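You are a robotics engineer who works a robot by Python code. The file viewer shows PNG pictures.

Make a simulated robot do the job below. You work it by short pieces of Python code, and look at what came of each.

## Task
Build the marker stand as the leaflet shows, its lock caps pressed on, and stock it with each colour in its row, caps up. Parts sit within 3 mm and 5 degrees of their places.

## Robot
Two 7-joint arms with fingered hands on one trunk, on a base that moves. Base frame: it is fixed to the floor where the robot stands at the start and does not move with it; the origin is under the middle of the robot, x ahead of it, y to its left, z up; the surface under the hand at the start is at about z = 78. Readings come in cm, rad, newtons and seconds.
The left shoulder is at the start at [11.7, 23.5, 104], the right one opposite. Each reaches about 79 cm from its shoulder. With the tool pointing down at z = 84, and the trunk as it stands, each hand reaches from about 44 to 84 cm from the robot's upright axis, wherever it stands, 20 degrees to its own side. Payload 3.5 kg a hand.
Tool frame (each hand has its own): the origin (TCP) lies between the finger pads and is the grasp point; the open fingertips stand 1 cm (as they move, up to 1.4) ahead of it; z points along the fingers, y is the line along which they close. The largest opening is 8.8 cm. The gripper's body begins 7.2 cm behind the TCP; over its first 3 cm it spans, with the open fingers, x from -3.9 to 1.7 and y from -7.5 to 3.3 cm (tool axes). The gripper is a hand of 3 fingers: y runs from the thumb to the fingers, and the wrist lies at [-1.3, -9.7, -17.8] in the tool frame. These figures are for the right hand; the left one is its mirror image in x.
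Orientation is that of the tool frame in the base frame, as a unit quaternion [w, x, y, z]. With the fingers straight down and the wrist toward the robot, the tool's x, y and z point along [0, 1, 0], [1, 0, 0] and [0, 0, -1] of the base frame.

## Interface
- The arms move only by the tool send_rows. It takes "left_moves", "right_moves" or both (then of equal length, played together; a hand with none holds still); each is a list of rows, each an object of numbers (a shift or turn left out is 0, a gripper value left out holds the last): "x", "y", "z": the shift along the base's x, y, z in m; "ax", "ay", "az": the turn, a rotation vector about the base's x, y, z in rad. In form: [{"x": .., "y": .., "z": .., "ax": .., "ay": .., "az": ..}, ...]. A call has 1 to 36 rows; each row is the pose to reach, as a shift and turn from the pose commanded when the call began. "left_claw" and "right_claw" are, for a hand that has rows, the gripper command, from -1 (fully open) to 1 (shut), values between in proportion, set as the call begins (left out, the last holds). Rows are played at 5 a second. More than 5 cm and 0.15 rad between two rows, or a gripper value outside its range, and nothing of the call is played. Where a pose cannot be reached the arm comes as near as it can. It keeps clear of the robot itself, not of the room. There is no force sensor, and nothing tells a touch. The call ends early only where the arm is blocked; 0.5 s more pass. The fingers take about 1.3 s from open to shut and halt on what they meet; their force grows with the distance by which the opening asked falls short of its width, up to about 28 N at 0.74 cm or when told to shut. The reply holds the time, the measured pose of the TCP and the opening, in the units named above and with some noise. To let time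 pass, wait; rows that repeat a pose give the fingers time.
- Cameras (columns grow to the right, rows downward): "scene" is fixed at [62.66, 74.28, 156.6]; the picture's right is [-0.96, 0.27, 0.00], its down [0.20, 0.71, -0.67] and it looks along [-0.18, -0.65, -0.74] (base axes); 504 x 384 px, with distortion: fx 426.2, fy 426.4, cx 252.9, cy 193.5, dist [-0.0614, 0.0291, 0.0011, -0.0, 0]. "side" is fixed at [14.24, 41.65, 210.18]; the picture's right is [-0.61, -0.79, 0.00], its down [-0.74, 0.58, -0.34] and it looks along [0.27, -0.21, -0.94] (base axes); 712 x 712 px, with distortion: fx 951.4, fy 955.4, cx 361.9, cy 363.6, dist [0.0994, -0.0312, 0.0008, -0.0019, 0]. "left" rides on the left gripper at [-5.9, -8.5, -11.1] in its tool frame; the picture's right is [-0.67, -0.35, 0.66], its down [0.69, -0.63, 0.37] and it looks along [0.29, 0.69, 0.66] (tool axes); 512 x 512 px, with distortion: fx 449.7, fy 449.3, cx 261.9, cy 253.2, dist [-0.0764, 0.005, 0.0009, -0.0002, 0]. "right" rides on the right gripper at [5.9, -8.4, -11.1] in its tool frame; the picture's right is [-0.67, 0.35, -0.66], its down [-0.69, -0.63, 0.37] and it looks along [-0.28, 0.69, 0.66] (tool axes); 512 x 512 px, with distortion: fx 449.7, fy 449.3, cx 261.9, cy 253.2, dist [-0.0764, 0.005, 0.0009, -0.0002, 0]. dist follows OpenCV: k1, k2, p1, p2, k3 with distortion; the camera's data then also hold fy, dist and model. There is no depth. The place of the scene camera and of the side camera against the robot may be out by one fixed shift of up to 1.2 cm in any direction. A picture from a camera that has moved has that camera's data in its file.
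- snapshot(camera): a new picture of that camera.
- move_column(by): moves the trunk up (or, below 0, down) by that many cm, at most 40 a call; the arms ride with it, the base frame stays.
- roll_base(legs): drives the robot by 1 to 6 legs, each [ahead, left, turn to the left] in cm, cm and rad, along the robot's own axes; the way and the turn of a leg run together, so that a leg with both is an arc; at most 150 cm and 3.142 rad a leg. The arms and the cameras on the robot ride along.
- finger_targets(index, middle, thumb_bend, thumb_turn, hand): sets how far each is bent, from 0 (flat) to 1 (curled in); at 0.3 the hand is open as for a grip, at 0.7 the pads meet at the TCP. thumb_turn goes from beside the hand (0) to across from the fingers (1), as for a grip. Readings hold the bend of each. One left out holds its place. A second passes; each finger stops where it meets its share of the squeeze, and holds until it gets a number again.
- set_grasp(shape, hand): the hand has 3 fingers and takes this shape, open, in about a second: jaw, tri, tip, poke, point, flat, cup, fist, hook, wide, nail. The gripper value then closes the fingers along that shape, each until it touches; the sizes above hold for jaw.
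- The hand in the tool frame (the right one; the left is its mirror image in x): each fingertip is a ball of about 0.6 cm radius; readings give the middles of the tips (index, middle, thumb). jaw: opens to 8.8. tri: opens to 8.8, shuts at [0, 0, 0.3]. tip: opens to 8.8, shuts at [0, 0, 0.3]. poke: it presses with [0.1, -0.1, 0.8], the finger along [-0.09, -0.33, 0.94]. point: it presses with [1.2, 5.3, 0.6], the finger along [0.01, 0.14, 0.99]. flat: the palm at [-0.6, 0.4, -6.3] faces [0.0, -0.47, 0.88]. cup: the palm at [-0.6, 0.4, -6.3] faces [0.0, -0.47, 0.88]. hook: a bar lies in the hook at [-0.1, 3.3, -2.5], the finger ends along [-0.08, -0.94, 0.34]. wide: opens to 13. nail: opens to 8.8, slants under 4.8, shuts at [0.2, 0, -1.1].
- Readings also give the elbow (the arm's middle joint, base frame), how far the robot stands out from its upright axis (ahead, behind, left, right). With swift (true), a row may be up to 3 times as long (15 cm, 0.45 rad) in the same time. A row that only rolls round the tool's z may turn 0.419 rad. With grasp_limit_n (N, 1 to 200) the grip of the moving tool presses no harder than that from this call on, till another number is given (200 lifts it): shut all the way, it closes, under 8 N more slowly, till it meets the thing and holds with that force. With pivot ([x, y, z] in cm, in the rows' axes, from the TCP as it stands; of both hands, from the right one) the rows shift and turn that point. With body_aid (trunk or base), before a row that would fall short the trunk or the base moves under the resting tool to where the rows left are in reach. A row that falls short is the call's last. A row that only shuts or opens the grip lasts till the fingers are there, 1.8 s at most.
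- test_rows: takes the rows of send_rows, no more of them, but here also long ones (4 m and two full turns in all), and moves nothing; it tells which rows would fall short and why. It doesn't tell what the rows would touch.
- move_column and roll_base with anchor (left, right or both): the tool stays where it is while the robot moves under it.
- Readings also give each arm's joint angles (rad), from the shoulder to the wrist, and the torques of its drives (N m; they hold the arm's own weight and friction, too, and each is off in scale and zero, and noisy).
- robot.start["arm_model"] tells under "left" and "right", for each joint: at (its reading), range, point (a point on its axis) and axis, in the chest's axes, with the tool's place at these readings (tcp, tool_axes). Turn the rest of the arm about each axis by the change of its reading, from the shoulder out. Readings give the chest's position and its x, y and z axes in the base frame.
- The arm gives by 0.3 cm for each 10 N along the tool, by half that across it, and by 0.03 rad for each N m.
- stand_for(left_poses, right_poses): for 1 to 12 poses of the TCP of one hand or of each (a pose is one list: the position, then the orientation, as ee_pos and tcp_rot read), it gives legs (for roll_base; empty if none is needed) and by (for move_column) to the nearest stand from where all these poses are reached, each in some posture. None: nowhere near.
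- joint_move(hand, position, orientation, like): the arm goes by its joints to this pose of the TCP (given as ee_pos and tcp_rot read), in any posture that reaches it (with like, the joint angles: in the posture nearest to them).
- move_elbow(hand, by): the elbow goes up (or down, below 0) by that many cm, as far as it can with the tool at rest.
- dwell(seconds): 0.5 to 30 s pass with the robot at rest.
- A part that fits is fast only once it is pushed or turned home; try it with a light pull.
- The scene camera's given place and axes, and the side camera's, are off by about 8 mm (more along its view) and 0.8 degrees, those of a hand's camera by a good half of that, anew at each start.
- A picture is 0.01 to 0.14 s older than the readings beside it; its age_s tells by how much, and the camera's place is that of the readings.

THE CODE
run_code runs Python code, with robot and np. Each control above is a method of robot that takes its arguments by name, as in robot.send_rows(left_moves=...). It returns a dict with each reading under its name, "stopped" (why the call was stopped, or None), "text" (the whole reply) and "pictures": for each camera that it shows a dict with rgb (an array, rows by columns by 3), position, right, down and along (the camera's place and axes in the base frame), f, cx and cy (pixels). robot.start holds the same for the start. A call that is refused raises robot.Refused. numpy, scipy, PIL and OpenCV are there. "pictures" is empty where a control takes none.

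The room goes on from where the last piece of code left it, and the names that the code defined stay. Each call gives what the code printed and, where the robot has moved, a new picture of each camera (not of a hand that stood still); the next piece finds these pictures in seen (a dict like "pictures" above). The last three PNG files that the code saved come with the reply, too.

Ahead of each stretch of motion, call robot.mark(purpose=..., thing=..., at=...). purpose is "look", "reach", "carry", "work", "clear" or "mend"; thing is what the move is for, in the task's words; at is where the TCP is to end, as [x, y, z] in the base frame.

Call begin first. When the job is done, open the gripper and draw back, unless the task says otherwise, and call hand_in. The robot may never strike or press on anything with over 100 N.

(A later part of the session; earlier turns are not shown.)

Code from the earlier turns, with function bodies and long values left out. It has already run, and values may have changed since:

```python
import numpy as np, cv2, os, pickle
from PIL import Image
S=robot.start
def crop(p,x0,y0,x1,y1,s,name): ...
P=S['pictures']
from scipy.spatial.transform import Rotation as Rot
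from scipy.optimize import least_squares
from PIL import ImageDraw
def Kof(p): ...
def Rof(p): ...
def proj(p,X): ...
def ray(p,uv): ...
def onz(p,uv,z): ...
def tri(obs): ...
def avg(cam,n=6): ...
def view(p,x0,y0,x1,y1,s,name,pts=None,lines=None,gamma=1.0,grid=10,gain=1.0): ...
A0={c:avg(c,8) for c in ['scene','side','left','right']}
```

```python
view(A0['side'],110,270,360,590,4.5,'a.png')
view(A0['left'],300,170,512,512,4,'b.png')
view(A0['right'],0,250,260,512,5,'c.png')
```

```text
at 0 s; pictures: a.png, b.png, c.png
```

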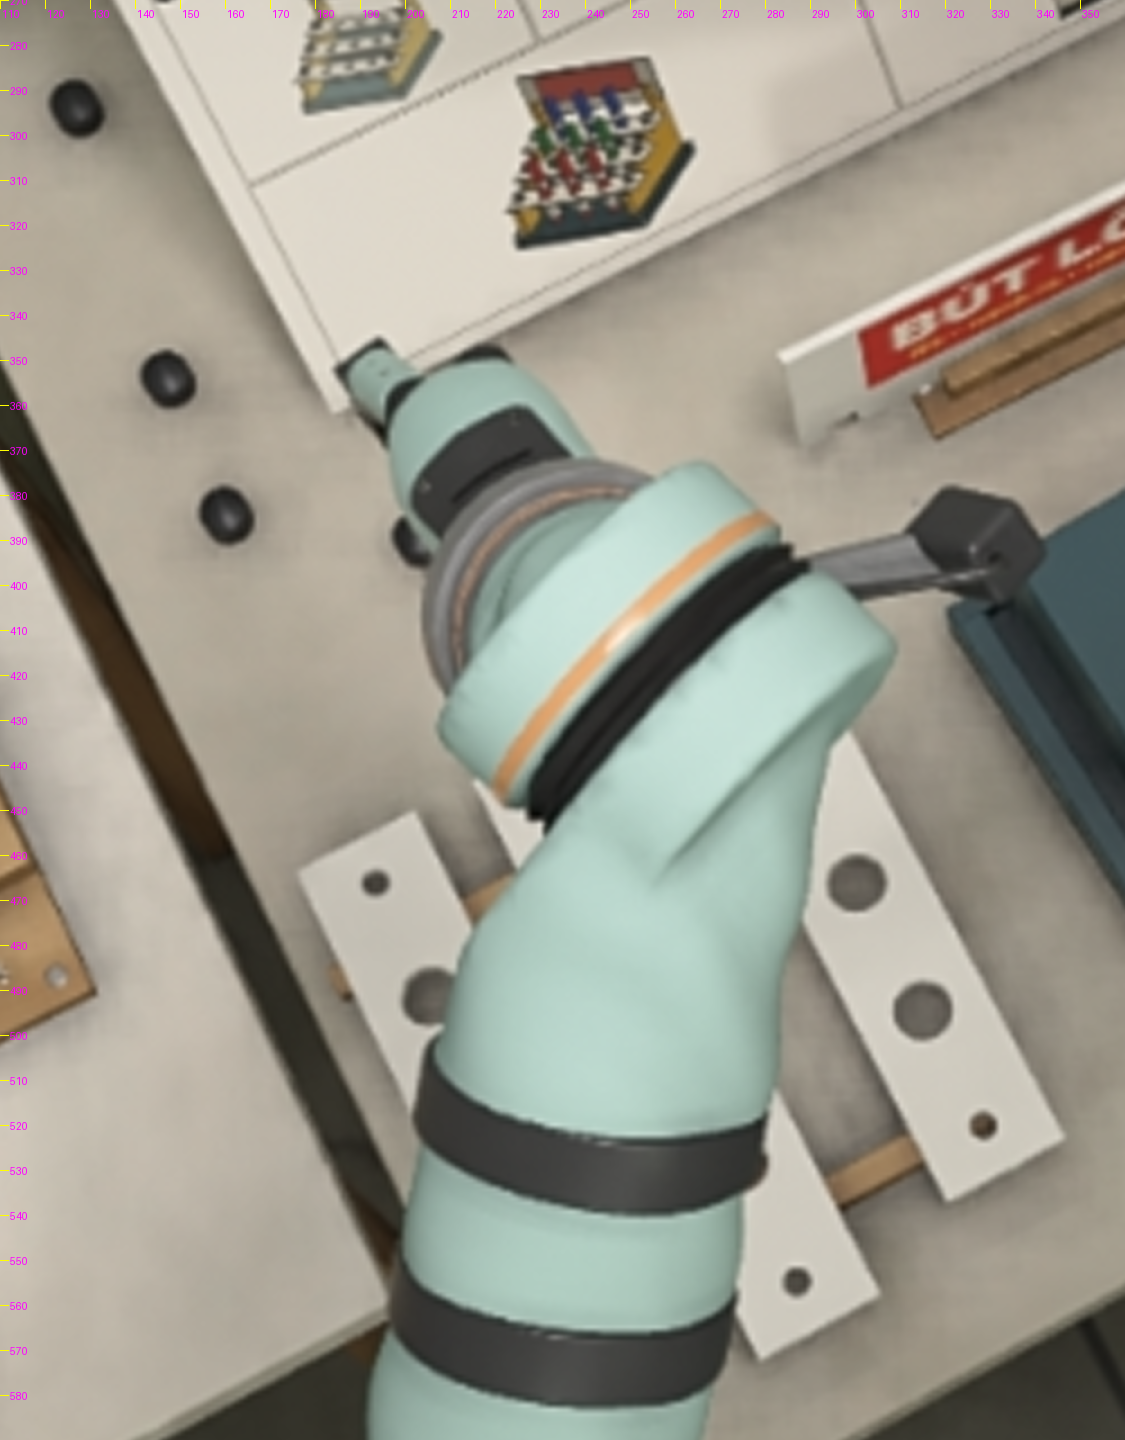

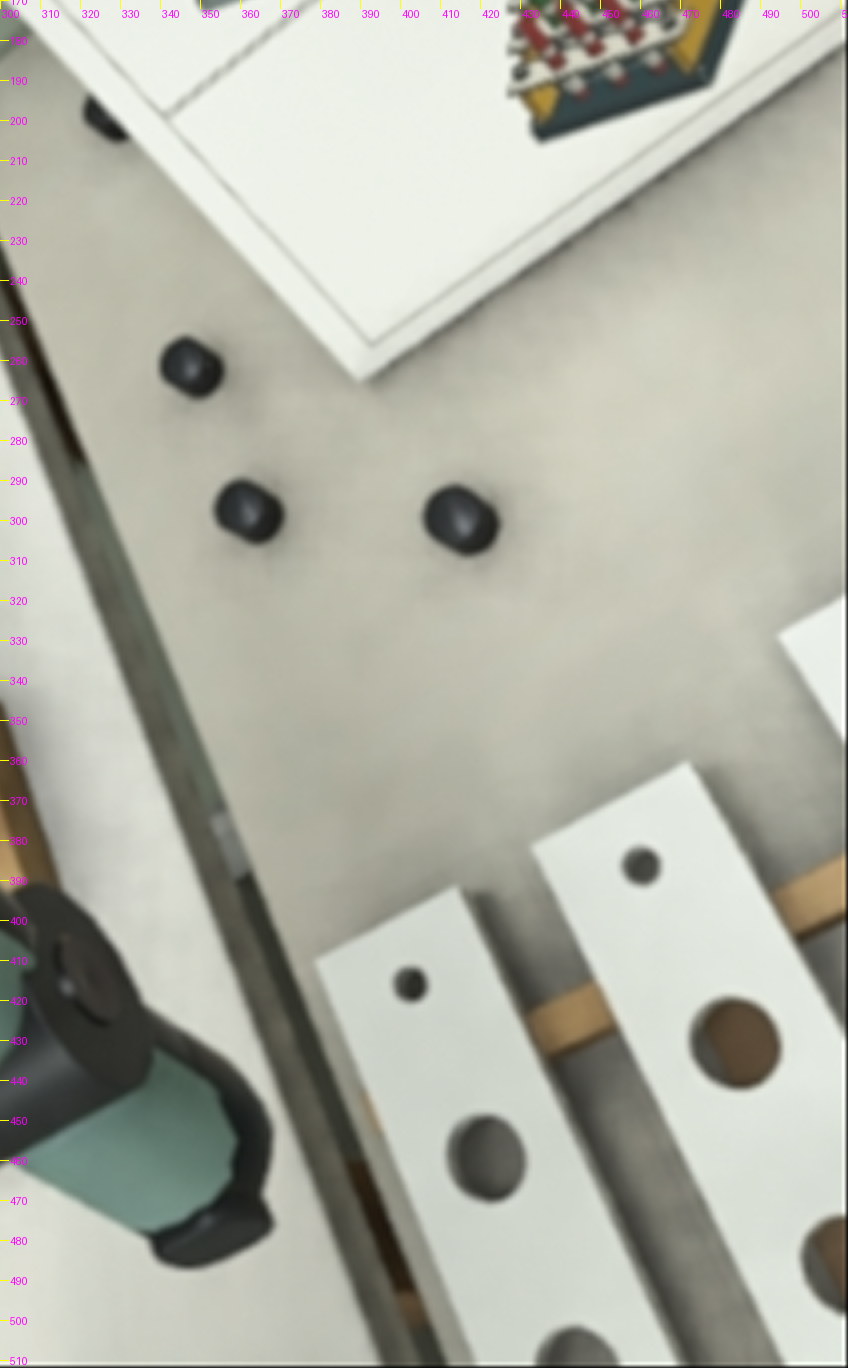

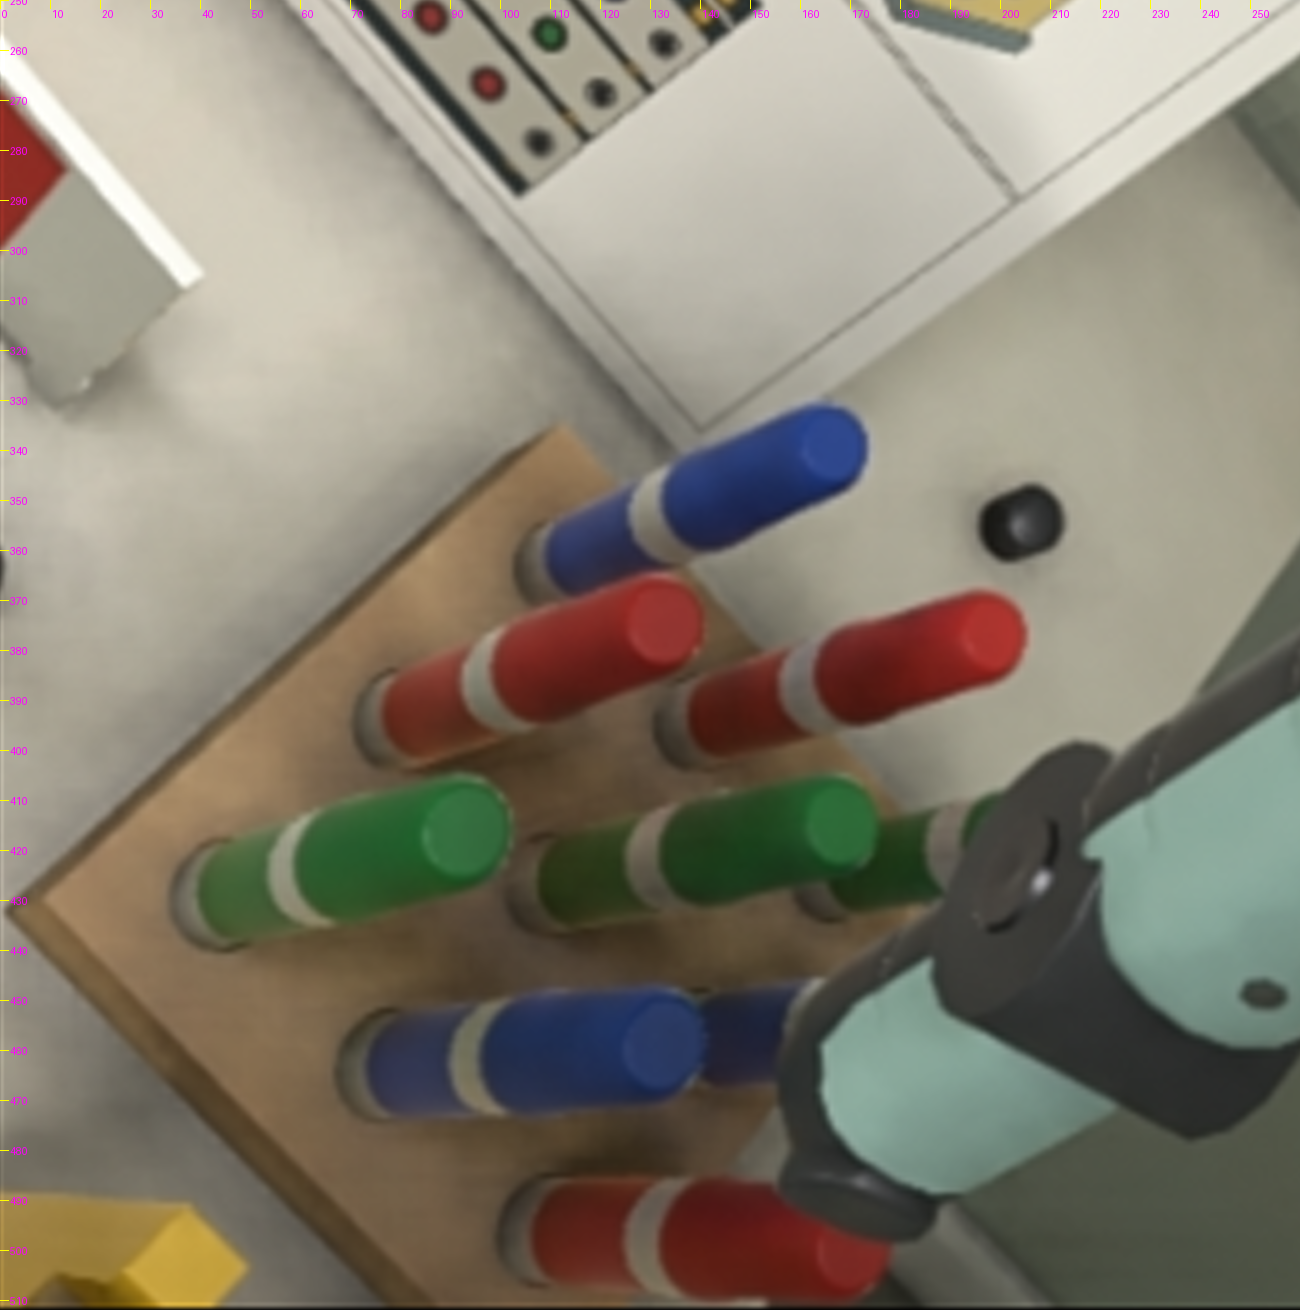

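```python
view(A0['scene'],80,240,360,360,5,'a.png')
view(A0['scene'],170,0,260,200,7,'b.png',pts=[np.array(S['right_ee_pos'])+Rot.from_quat(np.roll(S['right_tcp_rot'],-1)).apply(f) for f in S['right_fingertips']])
view(A0['side'],400,140,560,340,7,'c.png',pts=[np.array(S['right_ee_pos'])+Rot.from_quat(np.roll(S['right_tcp_rot'],-1)).apply(f) for f in S['right_fingertips']])
```

```text
at 0 s; pictures: a.png, b.png, c.png
```

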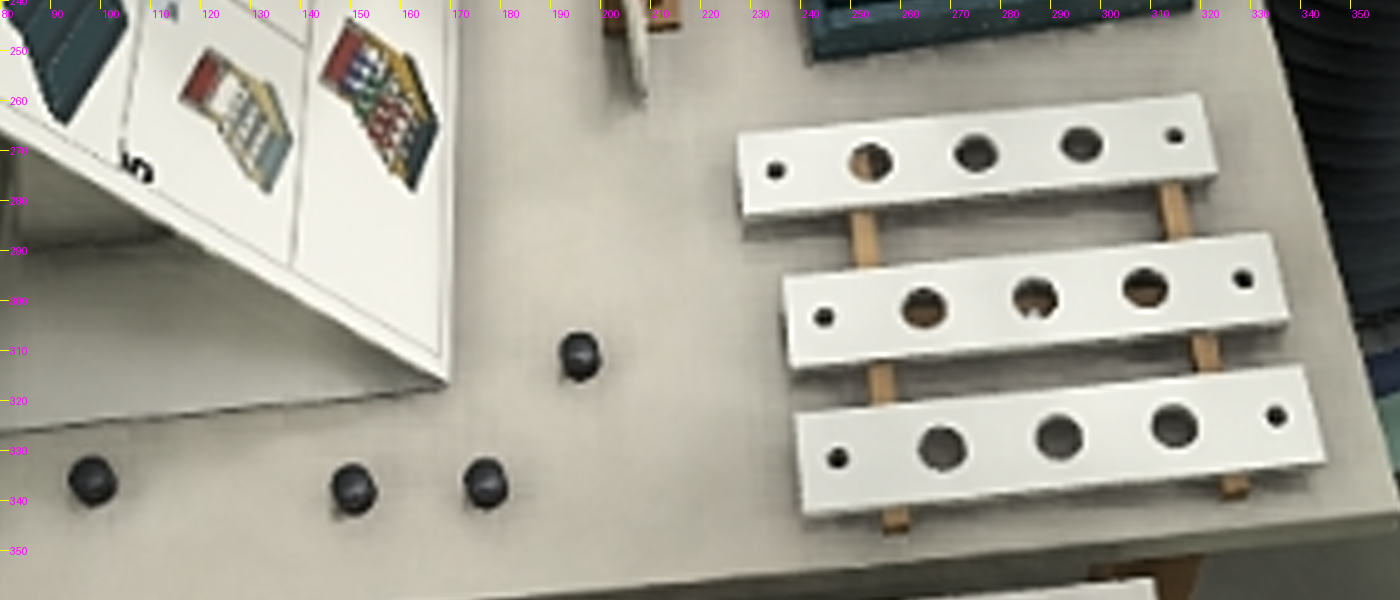

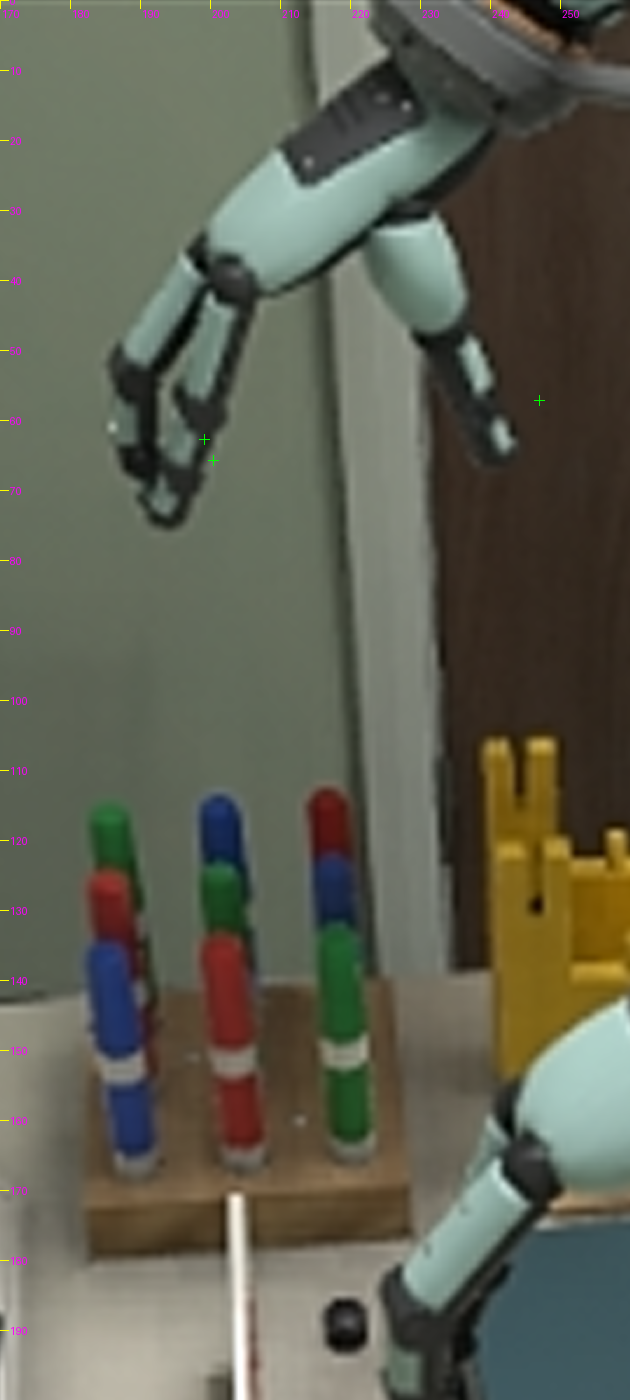

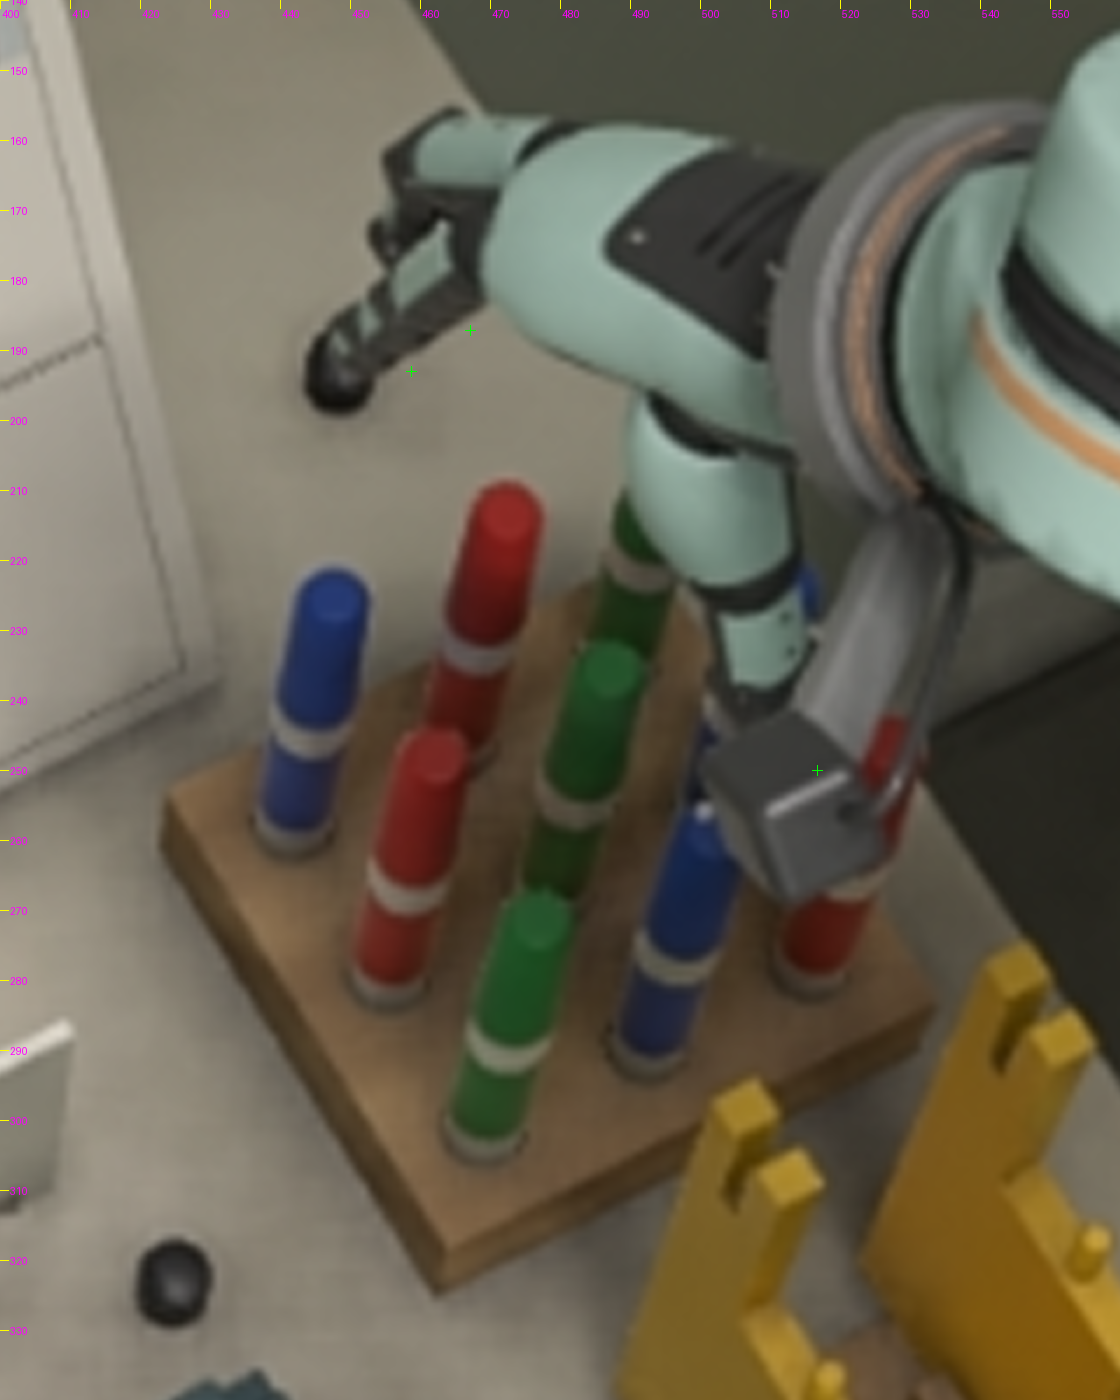

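```python
PICS={}   # name -> (camera name, picture)
OBS=[]    # (pic name, point name, uv, sigma)
for c in A0: PICS['0'+c]=(c,A0[c])
def add(pic,org,s,d,sig=0.5):
    for k,(u,v) in d.items():
        global OBS
        OBS=[o for o in OBS if not(o[0]==pic and o[1]==k)]
        OBS.append((pic,k,np.array([org[0]+u/s,org[1]+v/s]),sig))
add('0side',(110,270),4.5,dict(cap1=(77,108),cap2=(168,379),cap3=(227,515),s3h0=(376,883),s1h2=(856,883),s1h3=(922,1011),s1h4=(983,1125),s2h4=(797,1281),s3fl=(299,872),s3fr=(414,811),s1nr=(1064,1137),s1nl=(947,1200),s2nr=(879,1294),s2nl=(761,1359),lfbl=(333,413),lfj1=(250,187),signL=(780,355)))
add('0side',(400,140),7,dict(cap5=(175,1283),m00=(337,597),m01=(512,512),m10=(438,755),m11=(610,670),m20=(541,920),blkFL=(166,803),blkNL=(447,1256),signR=(69,1027),p1postB=(745,1103),p1postF=(791,1173),p2postB=(1016,966),p2postF=(1060,1036),lfj2=(101,340),lfbr=(184,667)))
add('0side',(310,320),6,dict(bNL=(460,1140),b3L=(305,692),b2L=(412,877),b3R=(886,340),bFL=(63,514),bNR=(1177,688)))
add('0side',(470,260),7,dict(p1peg3=(341,533),p2peg3=(605,397),p2peg2=(708,627)))
add('0scene',(80,240),5,dict(cap1=(93,481),cap2=(353,489),cap3=(486,482),cap4=(580,356),s1h0=(775,171),s1h1=(870,162),s1h2=(976,153),s1h3=(1081,144),s1h4=(1175,135),s2h0=(824,317),s2h1=(924,308),s2h2=(1035,298),s2h3=(1145,288),s2h4=(1243,279),s3h0=(838,458),s3h1=(942,448),s3h2=(1059,438),s3h3=(1174,426),s3h4=(1276,416),s1fr=(737,133),s1nr=(1198,94),s1nl=(1218,172),s1fl=(743,216),s2fr=(783,276),s2nr=(1269,233),s2nl=(1290,318),s2fl=(791,366),s3fr=(795,414),s3nr=(1302,365),s3nl=(1326,459),s3fl=(803,514),lfbl=(449,381),lfj1=(293,266)))
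add('0scene',(170,0),7,dict(m00=(108,953),m01=(109,882),m02=(111,815),m10=(222,945),m11=(222,875),m12=(219,806),m20=(339,935),m21=(335,866),m22=(327,799),cap5=(345,1325),blkFL=(88,1207),blkNL=(410,1186),signR=(235,1194)),0.8)
add('0scene',(220,90),8,dict(bNL=(795,1165),b3L=(443,1070),b2L=(598,1095),b3R=(347,676),bFL=(180,1255),bNR=(630,680),p1postB=(185,250),p1postF=(237,246),p2postB=(168,131),p2postF=(219,129),p1peg3=(323,351),p2peg3=(304,233),p2peg2=(440,274)),0.6)
add('0left',(300,170),4,dict(cap2=(191,367),cap3=(249,511),cap4=(462,520),s3h0=(410,984),s3h1=(486,1158),s2h0=(641,866),s2h1=(736,1043),s3fl=(315,962),s3fr=(457,886),s2fl=(530,847),s2fr=(688,761),s1fl=(777,636),lfbl=(360,382),lfj1=(165,118)))
add('0right',(0,250),5,dict(m00=(834,445),m10=(666,622),m20=(466,830),m01=(993,635),m11=(841,825),m21=(662,1045),m22=(853,1250),cap6=(1022,522),blkFL=(560,427),blkNL=(38,900),signR=(195,280),p1postB=(185,1265),lfj2=(1017,202),lfbr=(703,431)))
add('0side',(400,140),7,dict(cap6=(339,375)),1.0)
CAM={c:np.zeros(6) for c in ['scene','side','left','right']}
def corr(p,d):
    R=Rof(p); q=dict(p)
    q['position']=np.array(p['position'])+R.T@d[:3]
    R2=(R.T@Rot.from_rotvec(d[3:]).as_matrix()).T
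    q['right'],q['down'],q['along']=R2
    return q
def C(name):
    c,p=PICS[name]; return corr(p,CAM[c])
FIX={}
def ba(verbose=True):
    global PT
    from collections import Counter
    cnt=Counter(o[1] for o in OBS)
    names=[k for k in cnt if cnt[k]>=2 and k not in FIX]
    ob=[o for o in OBS if o[1] in names or o[1] in FIX]
    X0=np.array([tri([(C(o[0]),o[2]) for o in ob if o[1]==k])[0] for k in names])
    cams=list(CAM); idx={k:i for i,k in enumerate(names)}
    bypic={}
    for o in ob: bypic.setdefault(o[0],[]).append(o)
    def res(x):
        D=x[:24].reshape(4,6); X=x[24:].reshape(-1,3); out=[]
        for pn,os_ in bypic.items():
            c,p=PICS[pn]; q=corr(p,D[cams.index(c)])
            Y=np.array([X[idx[o[1]]] if o[1] in idx else FIX[o[1]] for o in os_])
            out.append(((proj(q,Y)-np.array([o[2] for o in os_]))/np.array([o[3] for o in os_])[:,None]).ravel())
        for i,c in enumerate(cams):
            sg=[1,1,1.3,.012,.012,.012] if c in('scene','side') else [.3,.3,.45,.006,.006,.006]
            out.append(D[i]/sg)
        return np.concatenate(out)
    s=least_squares(res,np.r_[np.concatenate([CAM[c] for c in cams]),X0.ravel()],loss='soft_l1',f_scale=2,x_scale='jac')
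    for i,c in enumerate(cams): CAM[c]=s.x[6*i:6*i+6]
    PT=dict(zip(names,s.x[24:].reshape(-1,3)))
    if verbose:
        print('rms',np.sqrt(np.mean(s.fun**2))); print(CAM)
        for o in ob:
            e=proj(C(o[0]),PT.get(o[1],FIX.get(o[1])))-o[2]
            if np.abs(e).max()>2.5*o[3]: print('big',o[0],o[1],e)
def TR(r,h):
    return np.array(r[h+'_ee_pos'],float),Rot.from_quat(np.roll(r[h+'_tcp_rot'],-1))
for h in ['left','right']:
    t,R=TR(S,h)
    for n,f in zip(['idx','mid','thb'],S[h+'_fingertips']): FIX['0'+h+n]=t+R.apply(f)
add('0scene',(170,0),7,{'0rightidx':(167,505),'0rightthb':(495,445)},1.5)
add('0scene',(220,90),8,{'0leftthb':(595,765),'0leftmid':(95,912)},1.5)
ba()
for k in sorted(PT): print(k,PT[k])
```

```text
rms 0.3399417330811156
{'scene': array([ 1.55 ,  0.352, -0.069,  0.017, -0.005,  0.006]), 'side': array([-0.006,  0.638,  1.573,  0.003,  0.003,  0.006]), 'left': array([-0.16 ,  0.412, -0.593, -0.005, -0.002,  0.003]), 'right': array([-0.092,  0.215,  0.074, -0.003, -0.005,  0.   ])}
b2L [37.045 20.638 82.587]
b3L [41.457 20.239 84.691]
b3R [39.739  4.603 84.532]
bFL [49.223 21.342 80.669]
bNL [32.002 23.239 80.841]
bNR [29.918  3.639 80.706]
blkFL [58.214 -4.874 81.182]
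blkNL [46.604 -2.805 81.083]
cap1 [80.929 33.01  79.077]
cap2 [71.255 35.981 79.112]
cap3 [66.286 37.079 79.114]
cap4 [61.899 32.755 79.025]
cap5 [50.171  1.378 79.06 ]
cap6 [ 64.405 -14.973  79.373]
lfbl [67.054 32.503 79.01 ]
lfbr [60.847 -7.605 79.787]
lfj1 [71.327 30.899 87.239]
lfj2 [65.11  -8.295 87.044]
m00 [55.986 -6.505 91.409]
m01 [ 55.293 -10.414  91.366]
m10 [52.13  -5.852 91.364]
m11 [51.446 -9.773 91.254]
m20 [48.19  -5.122 91.449]
m21 [47.496 -9.025 91.387]
m22 [ 46.81  -13.035  91.249]
p1peg3 [37.956 -3.864 89.994]
p1postB [42.087 -4.48  94.345]
p1postF [40.546 -4.275 94.262]
p2peg2 [32.528 -8.838 88.093]
p2peg3 [36.911 -9.637 90.09 ]
p2postB [ 41.082 -10.309  94.379]
p2postF [ 39.517 -10.013  94.337]
s1fl [54.277 28.933 80.097]
s1h2 [44.15  28.745 80.212]
s1h3 [39.761 29.54  80.208]
s1h4 [35.859 30.206 80.278]
s1nl [34.771 32.39  80.234]
s1nr [34.099 28.499 80.172]
s2fl [54.018 36.04  80.17 ]
s2fr [53.362 32.107 80.144]
s2h0 [52.231 34.318 80.124]
s2h1 [48.305 34.983 80.066]
s2h4 [35.654 37.293 80.152]
s2nl [34.511 39.448 80.159]
s2nr [33.842 35.625 80.166]
s3fl [55.036 41.889 80.054]
s3fr [54.386 37.987 80.07 ]
s3h0 [53.256 40.186 80.123]
s3h1 [49.328 40.853 80.084]
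signR [53.502  2.017 86.997]
at 0 s; pictures: none, as the robot has not moved
```

```python
R0=Rot.from_matrix(np.array([[0,1,0],[1,0,0],[0,0,-1.]]).T)
def ori(yaw,tilt=0,roll=0):
    # yaw deg: heading of tool y ; tilt about tool x, roll about tool y (deg)
    return Rot.from_euler('z',yaw,degrees=True)*R0*Rot.from_euler('x',tilt,degrees=True)*Rot.from_euler('y',roll,degrees=True)
def q(R): return np.roll(R.as_quat(),1).tolist()
def pose(p,R): return list(map(float,p))+q(R)
RP=[pose([36.5,-3.6,87.5],ori(80)),pose([35.5,-9.4,87.5],ori(80)),pose([39.5,21,88],ori(84)),pose([39.5,21,95],ori(84)),pose([37.8,4.2,88],ori(84)),
    pose([46.8,-13,90],ori(35)),pose([56,-6.5,90],ori(35)),pose([56,-6.5,100],ori(35)),pose([33,17,91],ori(40)),pose([42,9,103],ori(40)),pose([64.4,-15,79],ori(0)),pose([32,4.5,87],ori(30))]
LP=[pose([44,28.7,80],ori(-100)),pose([45,41.5,80],ori(-100)),pose([33,13,86],ori(-6)),pose([42,12,90],ori(-6)),pose([42,12,97],ori(-6)),pose([62,33,79],ori(-45)),pose([71,36,79],ori(-45)),pose([34,21.5,87],ori(-45))]
def sf(**k):
    r=robot.stand_for(**k); print(r if r is None else r['text']); return r
sf(right_poses=RP); sf(left_poses=LP); sf(left_poses=LP,right_poses=RP)
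sf(left_poses=[pose([81,33,79],ori(-45))])
sf(left_poses=LP+[pose([81,33,79],ori(-45))],right_poses=RP)
for p_ in RP: sf(right_poses=[p_])
for p_ in LP: sf(left_poses=[p_])
```

```text
legs: []
by: 0.0
legs: [[0.0, 22.5, 0.0]]
by: 0.0
legs: None
by: None
legs: [[7.5, 15.0, 0.0], [0.0, 0.0, -0.262]]
by: -10.0
legs: None
by: None
legs: []
by: 0.0
legs: []
by: 0.0
legs: []
by: 0.0
legs: []
by: 0.0
legs: []
by: 0.0
legs: []
by: 0.0
legs: []
by: 0.0
legs: []
by: 0.0
legs: []
by: 0.0
legs: []
by: 0.0
legs: []
by: 0.0
legs: []
by: 0.0
legs: []
by: 0.0
legs: []
by: 0.0
legs: [[-7.5, 0.0, 0.0]]
by: 0.0
legs: []
by: 0.0
legs: []
by: 0.0
legs: []
by: -10.0
legs: [[7.5, 15.0, 0.0]]
by: 0.0
legs: []
by: 10.0
at 0 s; pictures: scene, side
```

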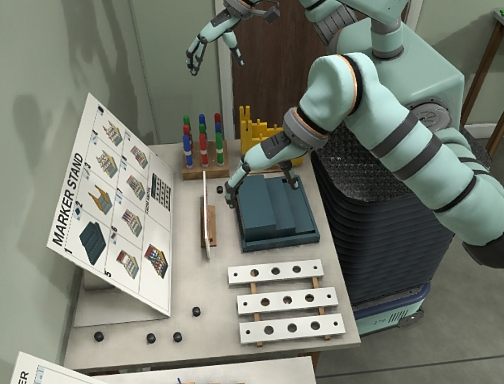

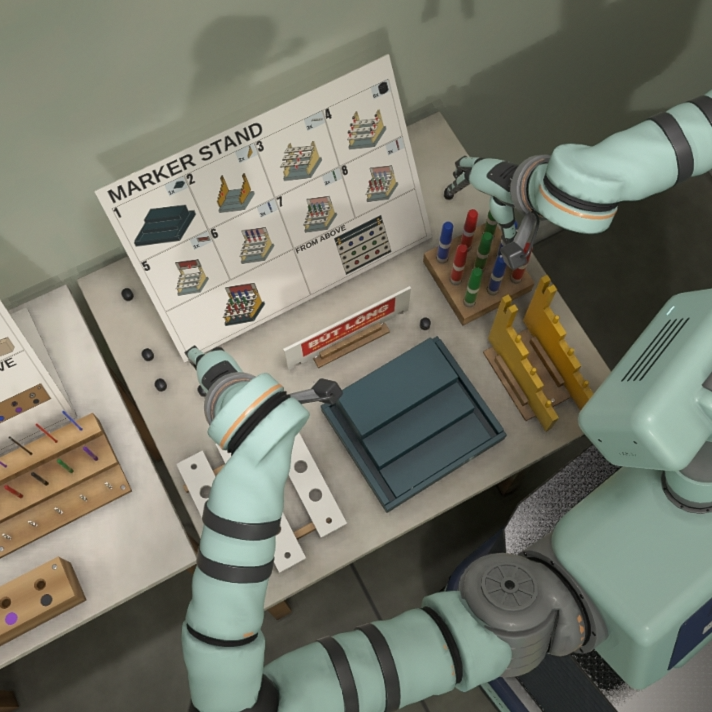

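```python
from scipy.ndimage import map_coordinates, gaussian_filter
V={}  # model parameters
def setpose(n,x,y,z,yaw,rx=0,ry=0): V.update({n+'.x':x,n+'.y':y,n+'.z':z,n+'.yaw':yaw,n+'.rx':rx,n+'.ry':ry})
def getT(v,n): return np.array([v[n+'.x'],v[n+'.y'],v[n+'.z']]),Rot.from_euler('ZYX',[v[n+'.yaw'],v[n+'.ry'],v[n+'.rx']],degrees=True).as_matrix()
def PN(n,tilt=False): return [n+'.'+a for a in (['x','y','z','yaw']+(['rx','ry'] if tilt else []))]
def box(T,x0,x1,y0,y1,z0,z1,edges=True): return ('box',T,np.array([min(x0,x1),min(y0,y1),z0]),np.array([max(x0,x1),max(y0,y1),z1]),edges)
def seg(T,a,b): return ('seg',T,np.array(a,float),np.array(b,float))
def circ(T,c,r): return ('circ',T,np.array(c,float),r)
def cyl(T,a,b,r0,r1=None): return ('cyl',T,np.array(a,float),np.array(b,float),r0,r0 if r1 is None else r1)
def prism(T,poly,y0,y1):
    o=[]
    for i,a in enumerate(poly):
        b=poly[(i+1)%len(poly)]
        o+= [seg(T,[a[0],y,a[1]],[b[0],y,b[1]]) for y in (y0,y1)]+[seg(T,[a[0],y0,a[1]],[a[0],y1,a[1]])]
    return o
def m_base(v,T):
    g=lambda k:v['B_'+k]
    L,W,H,l,w,wo=g('L'),g('W'),g('H'),g('l'),g('w'),g('wo'); x1,x2=g('x1'),g('x2'); h1,h2,h3=g('h1'),g('h2'),g('h3'); Hs=g('Hs')
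    o=[box(T,-L,-l,-W,W,0,H),box(T,l,L,-W,W,0,H),box(T,-l,l,wo,W,0,Hs),box(T,-l,l,-W,-wo,0,Hs),box(T,-l,l,-wo,wo,0,g('h0'),False),
       box(T,-l,x1,-w,w,0,h1,False),box(T,x1,x2,-w,w,0,h2,False),box(T,x2,g('x3'),-w,w,0,h3,False)]
    o+=prism(T,[(-l,g('h0')),(-l,h1),(x1,h1),(x1,h2),(x2,h2),(x2,h3),(g('x3'),h3),(g('x3'),g('h0'))],-w,w)
    return o
def m_panel(v,T):
    g=lambda k:v['P_'+k]
    l,t,p,h,dh,Ht,s0,s1,hs=g('l'),g('t'),g('p'),g('h'),g('dh'),g('H'),g('s0'),g('s1'),g('hs'); xa=g('xa')
    xs=[-l,xa,xa+p,g('xb')]
    poly=[(-l,0),(-l,h),(xs[1],h),(xs[1],h+dh),(xs[2],h+dh),(xs[2],h+2*dh),(xs[3],h+2*dh),(xs[3],Ht),(s0,Ht),(s0,hs),(s1,hs),(s1,Ht),(l,Ht),(l,0)]
    o=prism(T,poly,-t,t)
    o+=[box(T,xs[i],xs[i+1],-t,t,0,h+i*dh,False) for i in range(3)]+[box(T,xs[3],s0,-t,t,0,Ht,False),box(T,s0,s1,-t,t,0,hs,False),box(T,s1,l,-t,t,0,Ht,False)]
    for i in range(3):
        x=g('px')+i*p; o+=[cyl(T,[x,0,h+i*dh+.05],[x,0,h+i*dh+g('ph')-.2],g('pr'))]
    return o
def m_shelf(v,T):
    g=lambda k:v['S_'+k]   # origin: middle of the top face, long axis = local y
    o=[box(T,-g('w'),g('w'),-g('l'),g('l'),-g('t'),0)]
    o+=[circ(T,[0,s*g('a'),0],g('r0')) for s in (-1,1)]+[circ(T,[0,s*g('b'),0],g('r1')) for s in (-1,0,1)]
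    return o
def prims_pts(pr,cpos,keys=None,step=0.35):
    # returns sample keys, points and tangents
    K=[];X=[];D=[]
    for i,a in enumerate(pr):
        if keys is not None and i not in keys: continue
        t,R=a[1]; segs=[]
        if a[0]=='box':
            if not a[4]: continue
            lo,hi=a[2],a[3]
            for ax in range(3):
                o1,o2=[k for k in range(3) if k!=ax]
                for c1 in (lo,hi):
                    for c2 in (lo,hi):
                        p0=lo.copy();p0[o1]=c1[o1];p0[o2]=c2[o2];p1=p0.copy();p1[ax]=hi[ax]; segs.append((t+R@p0,t+R@p1))
        elif a[0]=='seg': segs=[(t+R@a[2],t+R@a[3])]
        elif a[0]=='cyl':
            p0,p1=t+R@a[2],t+R@a[3]; ax=(p1-p0)/np.linalg.norm(p1-p0); n=np.cross(ax,p0-cpos); n/=np.linalg.norm(n)
            segs=[(p0+s*n*a[4],p1+s*n*a[5]) for s in (-1,1)]
        if a[0]=='circ':
            if keys is None: s=np.linspace(0,2*np.pi,max(12,int(2*np.pi*a[3]/step*1.5)),endpoint=False)
            else: s=keys[i][:,1]
            K.append(np.c_[np.full(len(s),i),np.zeros(len(s)),s]); X.append(t+(a[2]+a[3]*np.c_[np.cos(s),np.sin(s),0*s])@R.T); D.append(np.c_[-np.sin(s),np.cos(s),0*s]@R.T); continue
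        sg=np.array(segs)
        if keys is None:
            js=[]
            for j,(p0,p1) in enumerate(segs):
                n=max(2,int(np.linalg.norm(p1-p0)/step)); js+=[(j,(k+1)/(n+1)) for k in range(n)]
            js=np.array(js)
        else: js=keys[i]
        j=js[:,0].astype(int); s=js[:,1:2]
        K.append(np.c_[np.full(len(j),i),js]); X.append(sg[j,0]*(1-s)+sg[j,1]*s); d=sg[j,1]-sg[j,0]; D.append(d/(np.linalg.norm(d,axis=1)[:,None]+1e-9))
    return np.vstack(K),np.vstack(X),np.vstack(D)
def visible(pr,X,cpos):
    ok=np.ones(len(X),bool)
    for a in pr:
        if a[0]!='box': continue
        t,R=a[1]; o=(cpos-t)@R; d=(X-t)@R-o; d[np.abs(d)<1e-9]=1e-9
        t0=(a[2]+.01-o)/d; t1=(a[3]-.01-o)/d
        tn=np.minimum(t0,t1).max(1); tf=np.maximum(t0,t1).min(1)
        ok&=~((tn<tf)&(tn<1)&(tf>0))
    return ok
MASK={}
def edge_meas(pn,p,pr,rad,thr=4,step=.35,only=None):
    cpos=np.array(p['position']); K,X,D=prims_pts(pr,cpos,step=step)
    ok=visible(pr,X,cpos)&(((X-cpos)@p['along'])>3)
    if only is not None: ok&=K[:,0]<only
    K,X,D=K[ok],X[ok],D[ok]
    uv=proj(p,X); tg=proj(p,X+.02*D)-uv; tg/=np.linalg.norm(tg,axis=1)[:,None]+1e-12; n=np.c_[-tg[:,1],tg[:,0]]
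    h,w=p['rgb'].shape[:2]; c=(X-cpos)@Rof(p).T
    ok=(uv[:,0]>4)&(uv[:,1]>4)&(uv[:,0]<w-5)&(uv[:,1]<h-5)&(np.hypot(c[:,0],c[:,1])/c[:,2]<1.1)
    if pn in MASK:
        ui=np.clip(np.round(uv).astype(int),0,[w-1,h-1]); ok&=~MASK[pn][ui[:,1],ui[:,0]]
    K,X,uv,tg,n=K[ok],X[ok],uv[ok],tg[ok],n[ok]
    if len(K)==0: return K,uv,n,np.zeros(0)
    s=np.arange(-rad-1,rad+1.01,.25); img=p['rgb'].astype(np.float32); prof=0
    for k in (-1,0,1):
        Q=uv[:,None]+n[:,None]*s[None,:,None]+tg[:,None]*k
        prof=prof+cv2.remap(img,Q[...,0].astype(np.float32),Q[...,1].astype(np.float32),cv2.INTER_CUBIC)/3
    g=np.linalg.norm(prof[:,4:]-prof[:,:-4],axis=2)/1.73; s=s[2:-2]
    pk=(g[:,1:-1]>=g[:,2:])&(g[:,1:-1]>g[:,:-2])&(g[:,1:-1]>thr)
    sc=np.where(pk,np.sqrt(g[:,1:-1])*np.exp(-.5*(s[1:-1]/(rad*.6))**2),0); j=sc.argmax(1)+1; ok=sc.max(1)>0; ii=np.arange(len(j))
    a,b,c=g[ii,j-1],g[ii,j],g[ii,j+1]; off=s[j]+.25*np.clip(.5*(a-c)/(a-2*b+c-1e-9),-1,1)
    m=uv+n*off[:,None]
    # a measured edge claimed by two model edges is dropped for the farther one
    from scipy.spatial import cKDTree
    tr=cKDTree(m); eid=K[:,0]*100+K[:,1]
    for i1,i2 in tr.query_pairs(2.5):
        if ok[i1] and ok[i2] and eid[i1]!=eid[i2] and abs(n[i1]@n[i2])>.97 and abs((m[i1]-m[i2])@n[i1])<.4 and np.linalg.norm(np.cross(X[i1]-X[i2],D[0]*0+1))>=0:
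            dd=abs((uv[i1]-uv[i2])@n[i1])
            if dd>.3: 
                if dd<1.2: ok[i1]=ok[i2]=False
                else: ok[i1 if abs(off[i1])>abs(off[i2]) else i2]=False
    return K[ok],m[ok],n[ok],np.clip(b[ok]/15,.3,1)
def camv(v,pn):
    c,p=PICS[pn]
    d=np.array([v.get('cam.%s.%d'%(c,i),CAM[c][i]) for i in range(6)])
    p=corr(p,d)
    if 'pic.%s.0'%pn in v: p=corr(p,np.array([v['pic.%s.%d'%(pn,i)] for i in range(6)]))
    return p
def C(pn): return camv(V,pn)
def efit(scenes,free,rads=(3,2,1.5),prior=None,extra=None,thr=4,step=.35,verbose=True,sig=.5):
    # scenes: {pic: builder(v)->prims or (prims,n_fit)}
    prior=prior or {}; v0=dict(V)
    def B(pn,v):
        b=scenes[pn](v); return b if isinstance(b,tuple) else (b,None)
    for rad in rads:
        M={}
        for pn in scenes:
            pr,only=B(pn,V); K,m,n,w=edge_meas(pn,C(pn),pr,rad,thr,step,only)
            if len(K): M[pn]=({int(i):K[K[:,0]==i][:,1:] for i in np.unique(K[:,0])},m,n,w)
        def res(x,split=False):
            v=dict(V); v.update(zip(free,x)); out=[]
            for pn,(ks,m,n,w) in M.items():
                p=camv(v,pn); _,X,_=prims_pts(B(pn,v)[0],np.array(p['position']),ks)
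                out.append(((proj(p,X)-m)*n).sum(1)*(1 if split else w/sig))
            if split: return dict(zip(M,out))
            pri=[(v[k]-(prior[k][0] if isinstance(prior.get(k),tuple) else v0[k]))/(prior[k][1] if isinstance(prior.get(k),tuple) else prior.get(k,3.)) for k in free]
            e=np.concatenate(out); e=np.sign(e)*np.sqrt(np.log1p(e*e))
            return np.concatenate([e,pri]+([extra(v)] if extra else []))
        s=least_squares(res,[V[k] for k in free],x_scale='jac',max_nfev=12,diff_step=None); V.update(zip(free,s.x))
    if verbose:
        sd=np.sqrt(np.diag(np.linalg.pinv(s.jac.T@s.jac)))
        print('; '.join('%s %.3f±%.3f'%(k,V[k],e) for k,e in zip(free,sd)))
        print({k:(len(e),round(float(np.median(np.abs(e))),2)) for k,e in res(s.x,True).items()})
def show(pn,pr,name,bb=None,s=None,gamma=.7,pts=None,step=.2):
    p=C(pn); cpos=np.array(p['position']); 
    if isinstance(pr,tuple): pr=pr[0]
    K,X,D=prims_pts(pr,cpos,step=step); X=X[visible(pr,X,cpos)&(((X-cpos)@p['along'])>3)]; uv=proj(p,X); h,w=p['rgb'].shape[:2]
    if bb is None: bb=[max(0,int(uv[:,0].min()-8)),max(0,int(uv[:,1].min()-8)),min(w,int(uv[:,0].max()+8)),min(h,int(uv[:,1].max()+8))]
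    s=s or min(10,1200/max(bb[2]-bb[0],bb[3]-bb[1]))
    im=view(p,*bb,s,None,gamma=gamma,pts=pts); d=ImageDraw.Draw(im)
    for u in (uv-bb[:2])*s: d.ellipse([u[0]-.8,u[1]-.8,u[0]+.8,u[1]+.8],fill=(255,0,255))
    if name: im.save(name)
    return im
ZT=78.3
V.update(B_L=8.66,B_W=9.85,B_H=2.45,B_Hs=2.45,B_l=7.9,B_w=7.86,B_wo=8.95,B_x1=-3.4,B_x2=1.0,B_x3=7.85,B_h0=.8,B_h1=2.3,B_h2=4.3,B_h3=6.3)
setpose('base',39.55,12.5,ZT,-6.2)
V.update(P_l=7.8,P_t=.45,P_p=4.42,P_h=6.2,P_dh=2,P_H=15.7,P_s0=6.25,P_s1=6.85,P_hs=13.5,P_xa=-3.4,P_xb=5.35,P_px=-5.55,P_ph=1.3,P_pr=.3)
setpose('p1',34.85,-3.3,78.6,-8.8); setpose('p2',33.85,-9.1,78.65,-9.2)
sc0=lambda v:m_base(v,getT(v,'base'))+m_panel(v,getT(v,'p1'))+m_panel(v,getT(v,'p2'))
show('0side',sc0(V),'a.png'); show('0scene',sc0(V),'b.png')
```

```text
at 0 s; pictures: a.png, b.png
```

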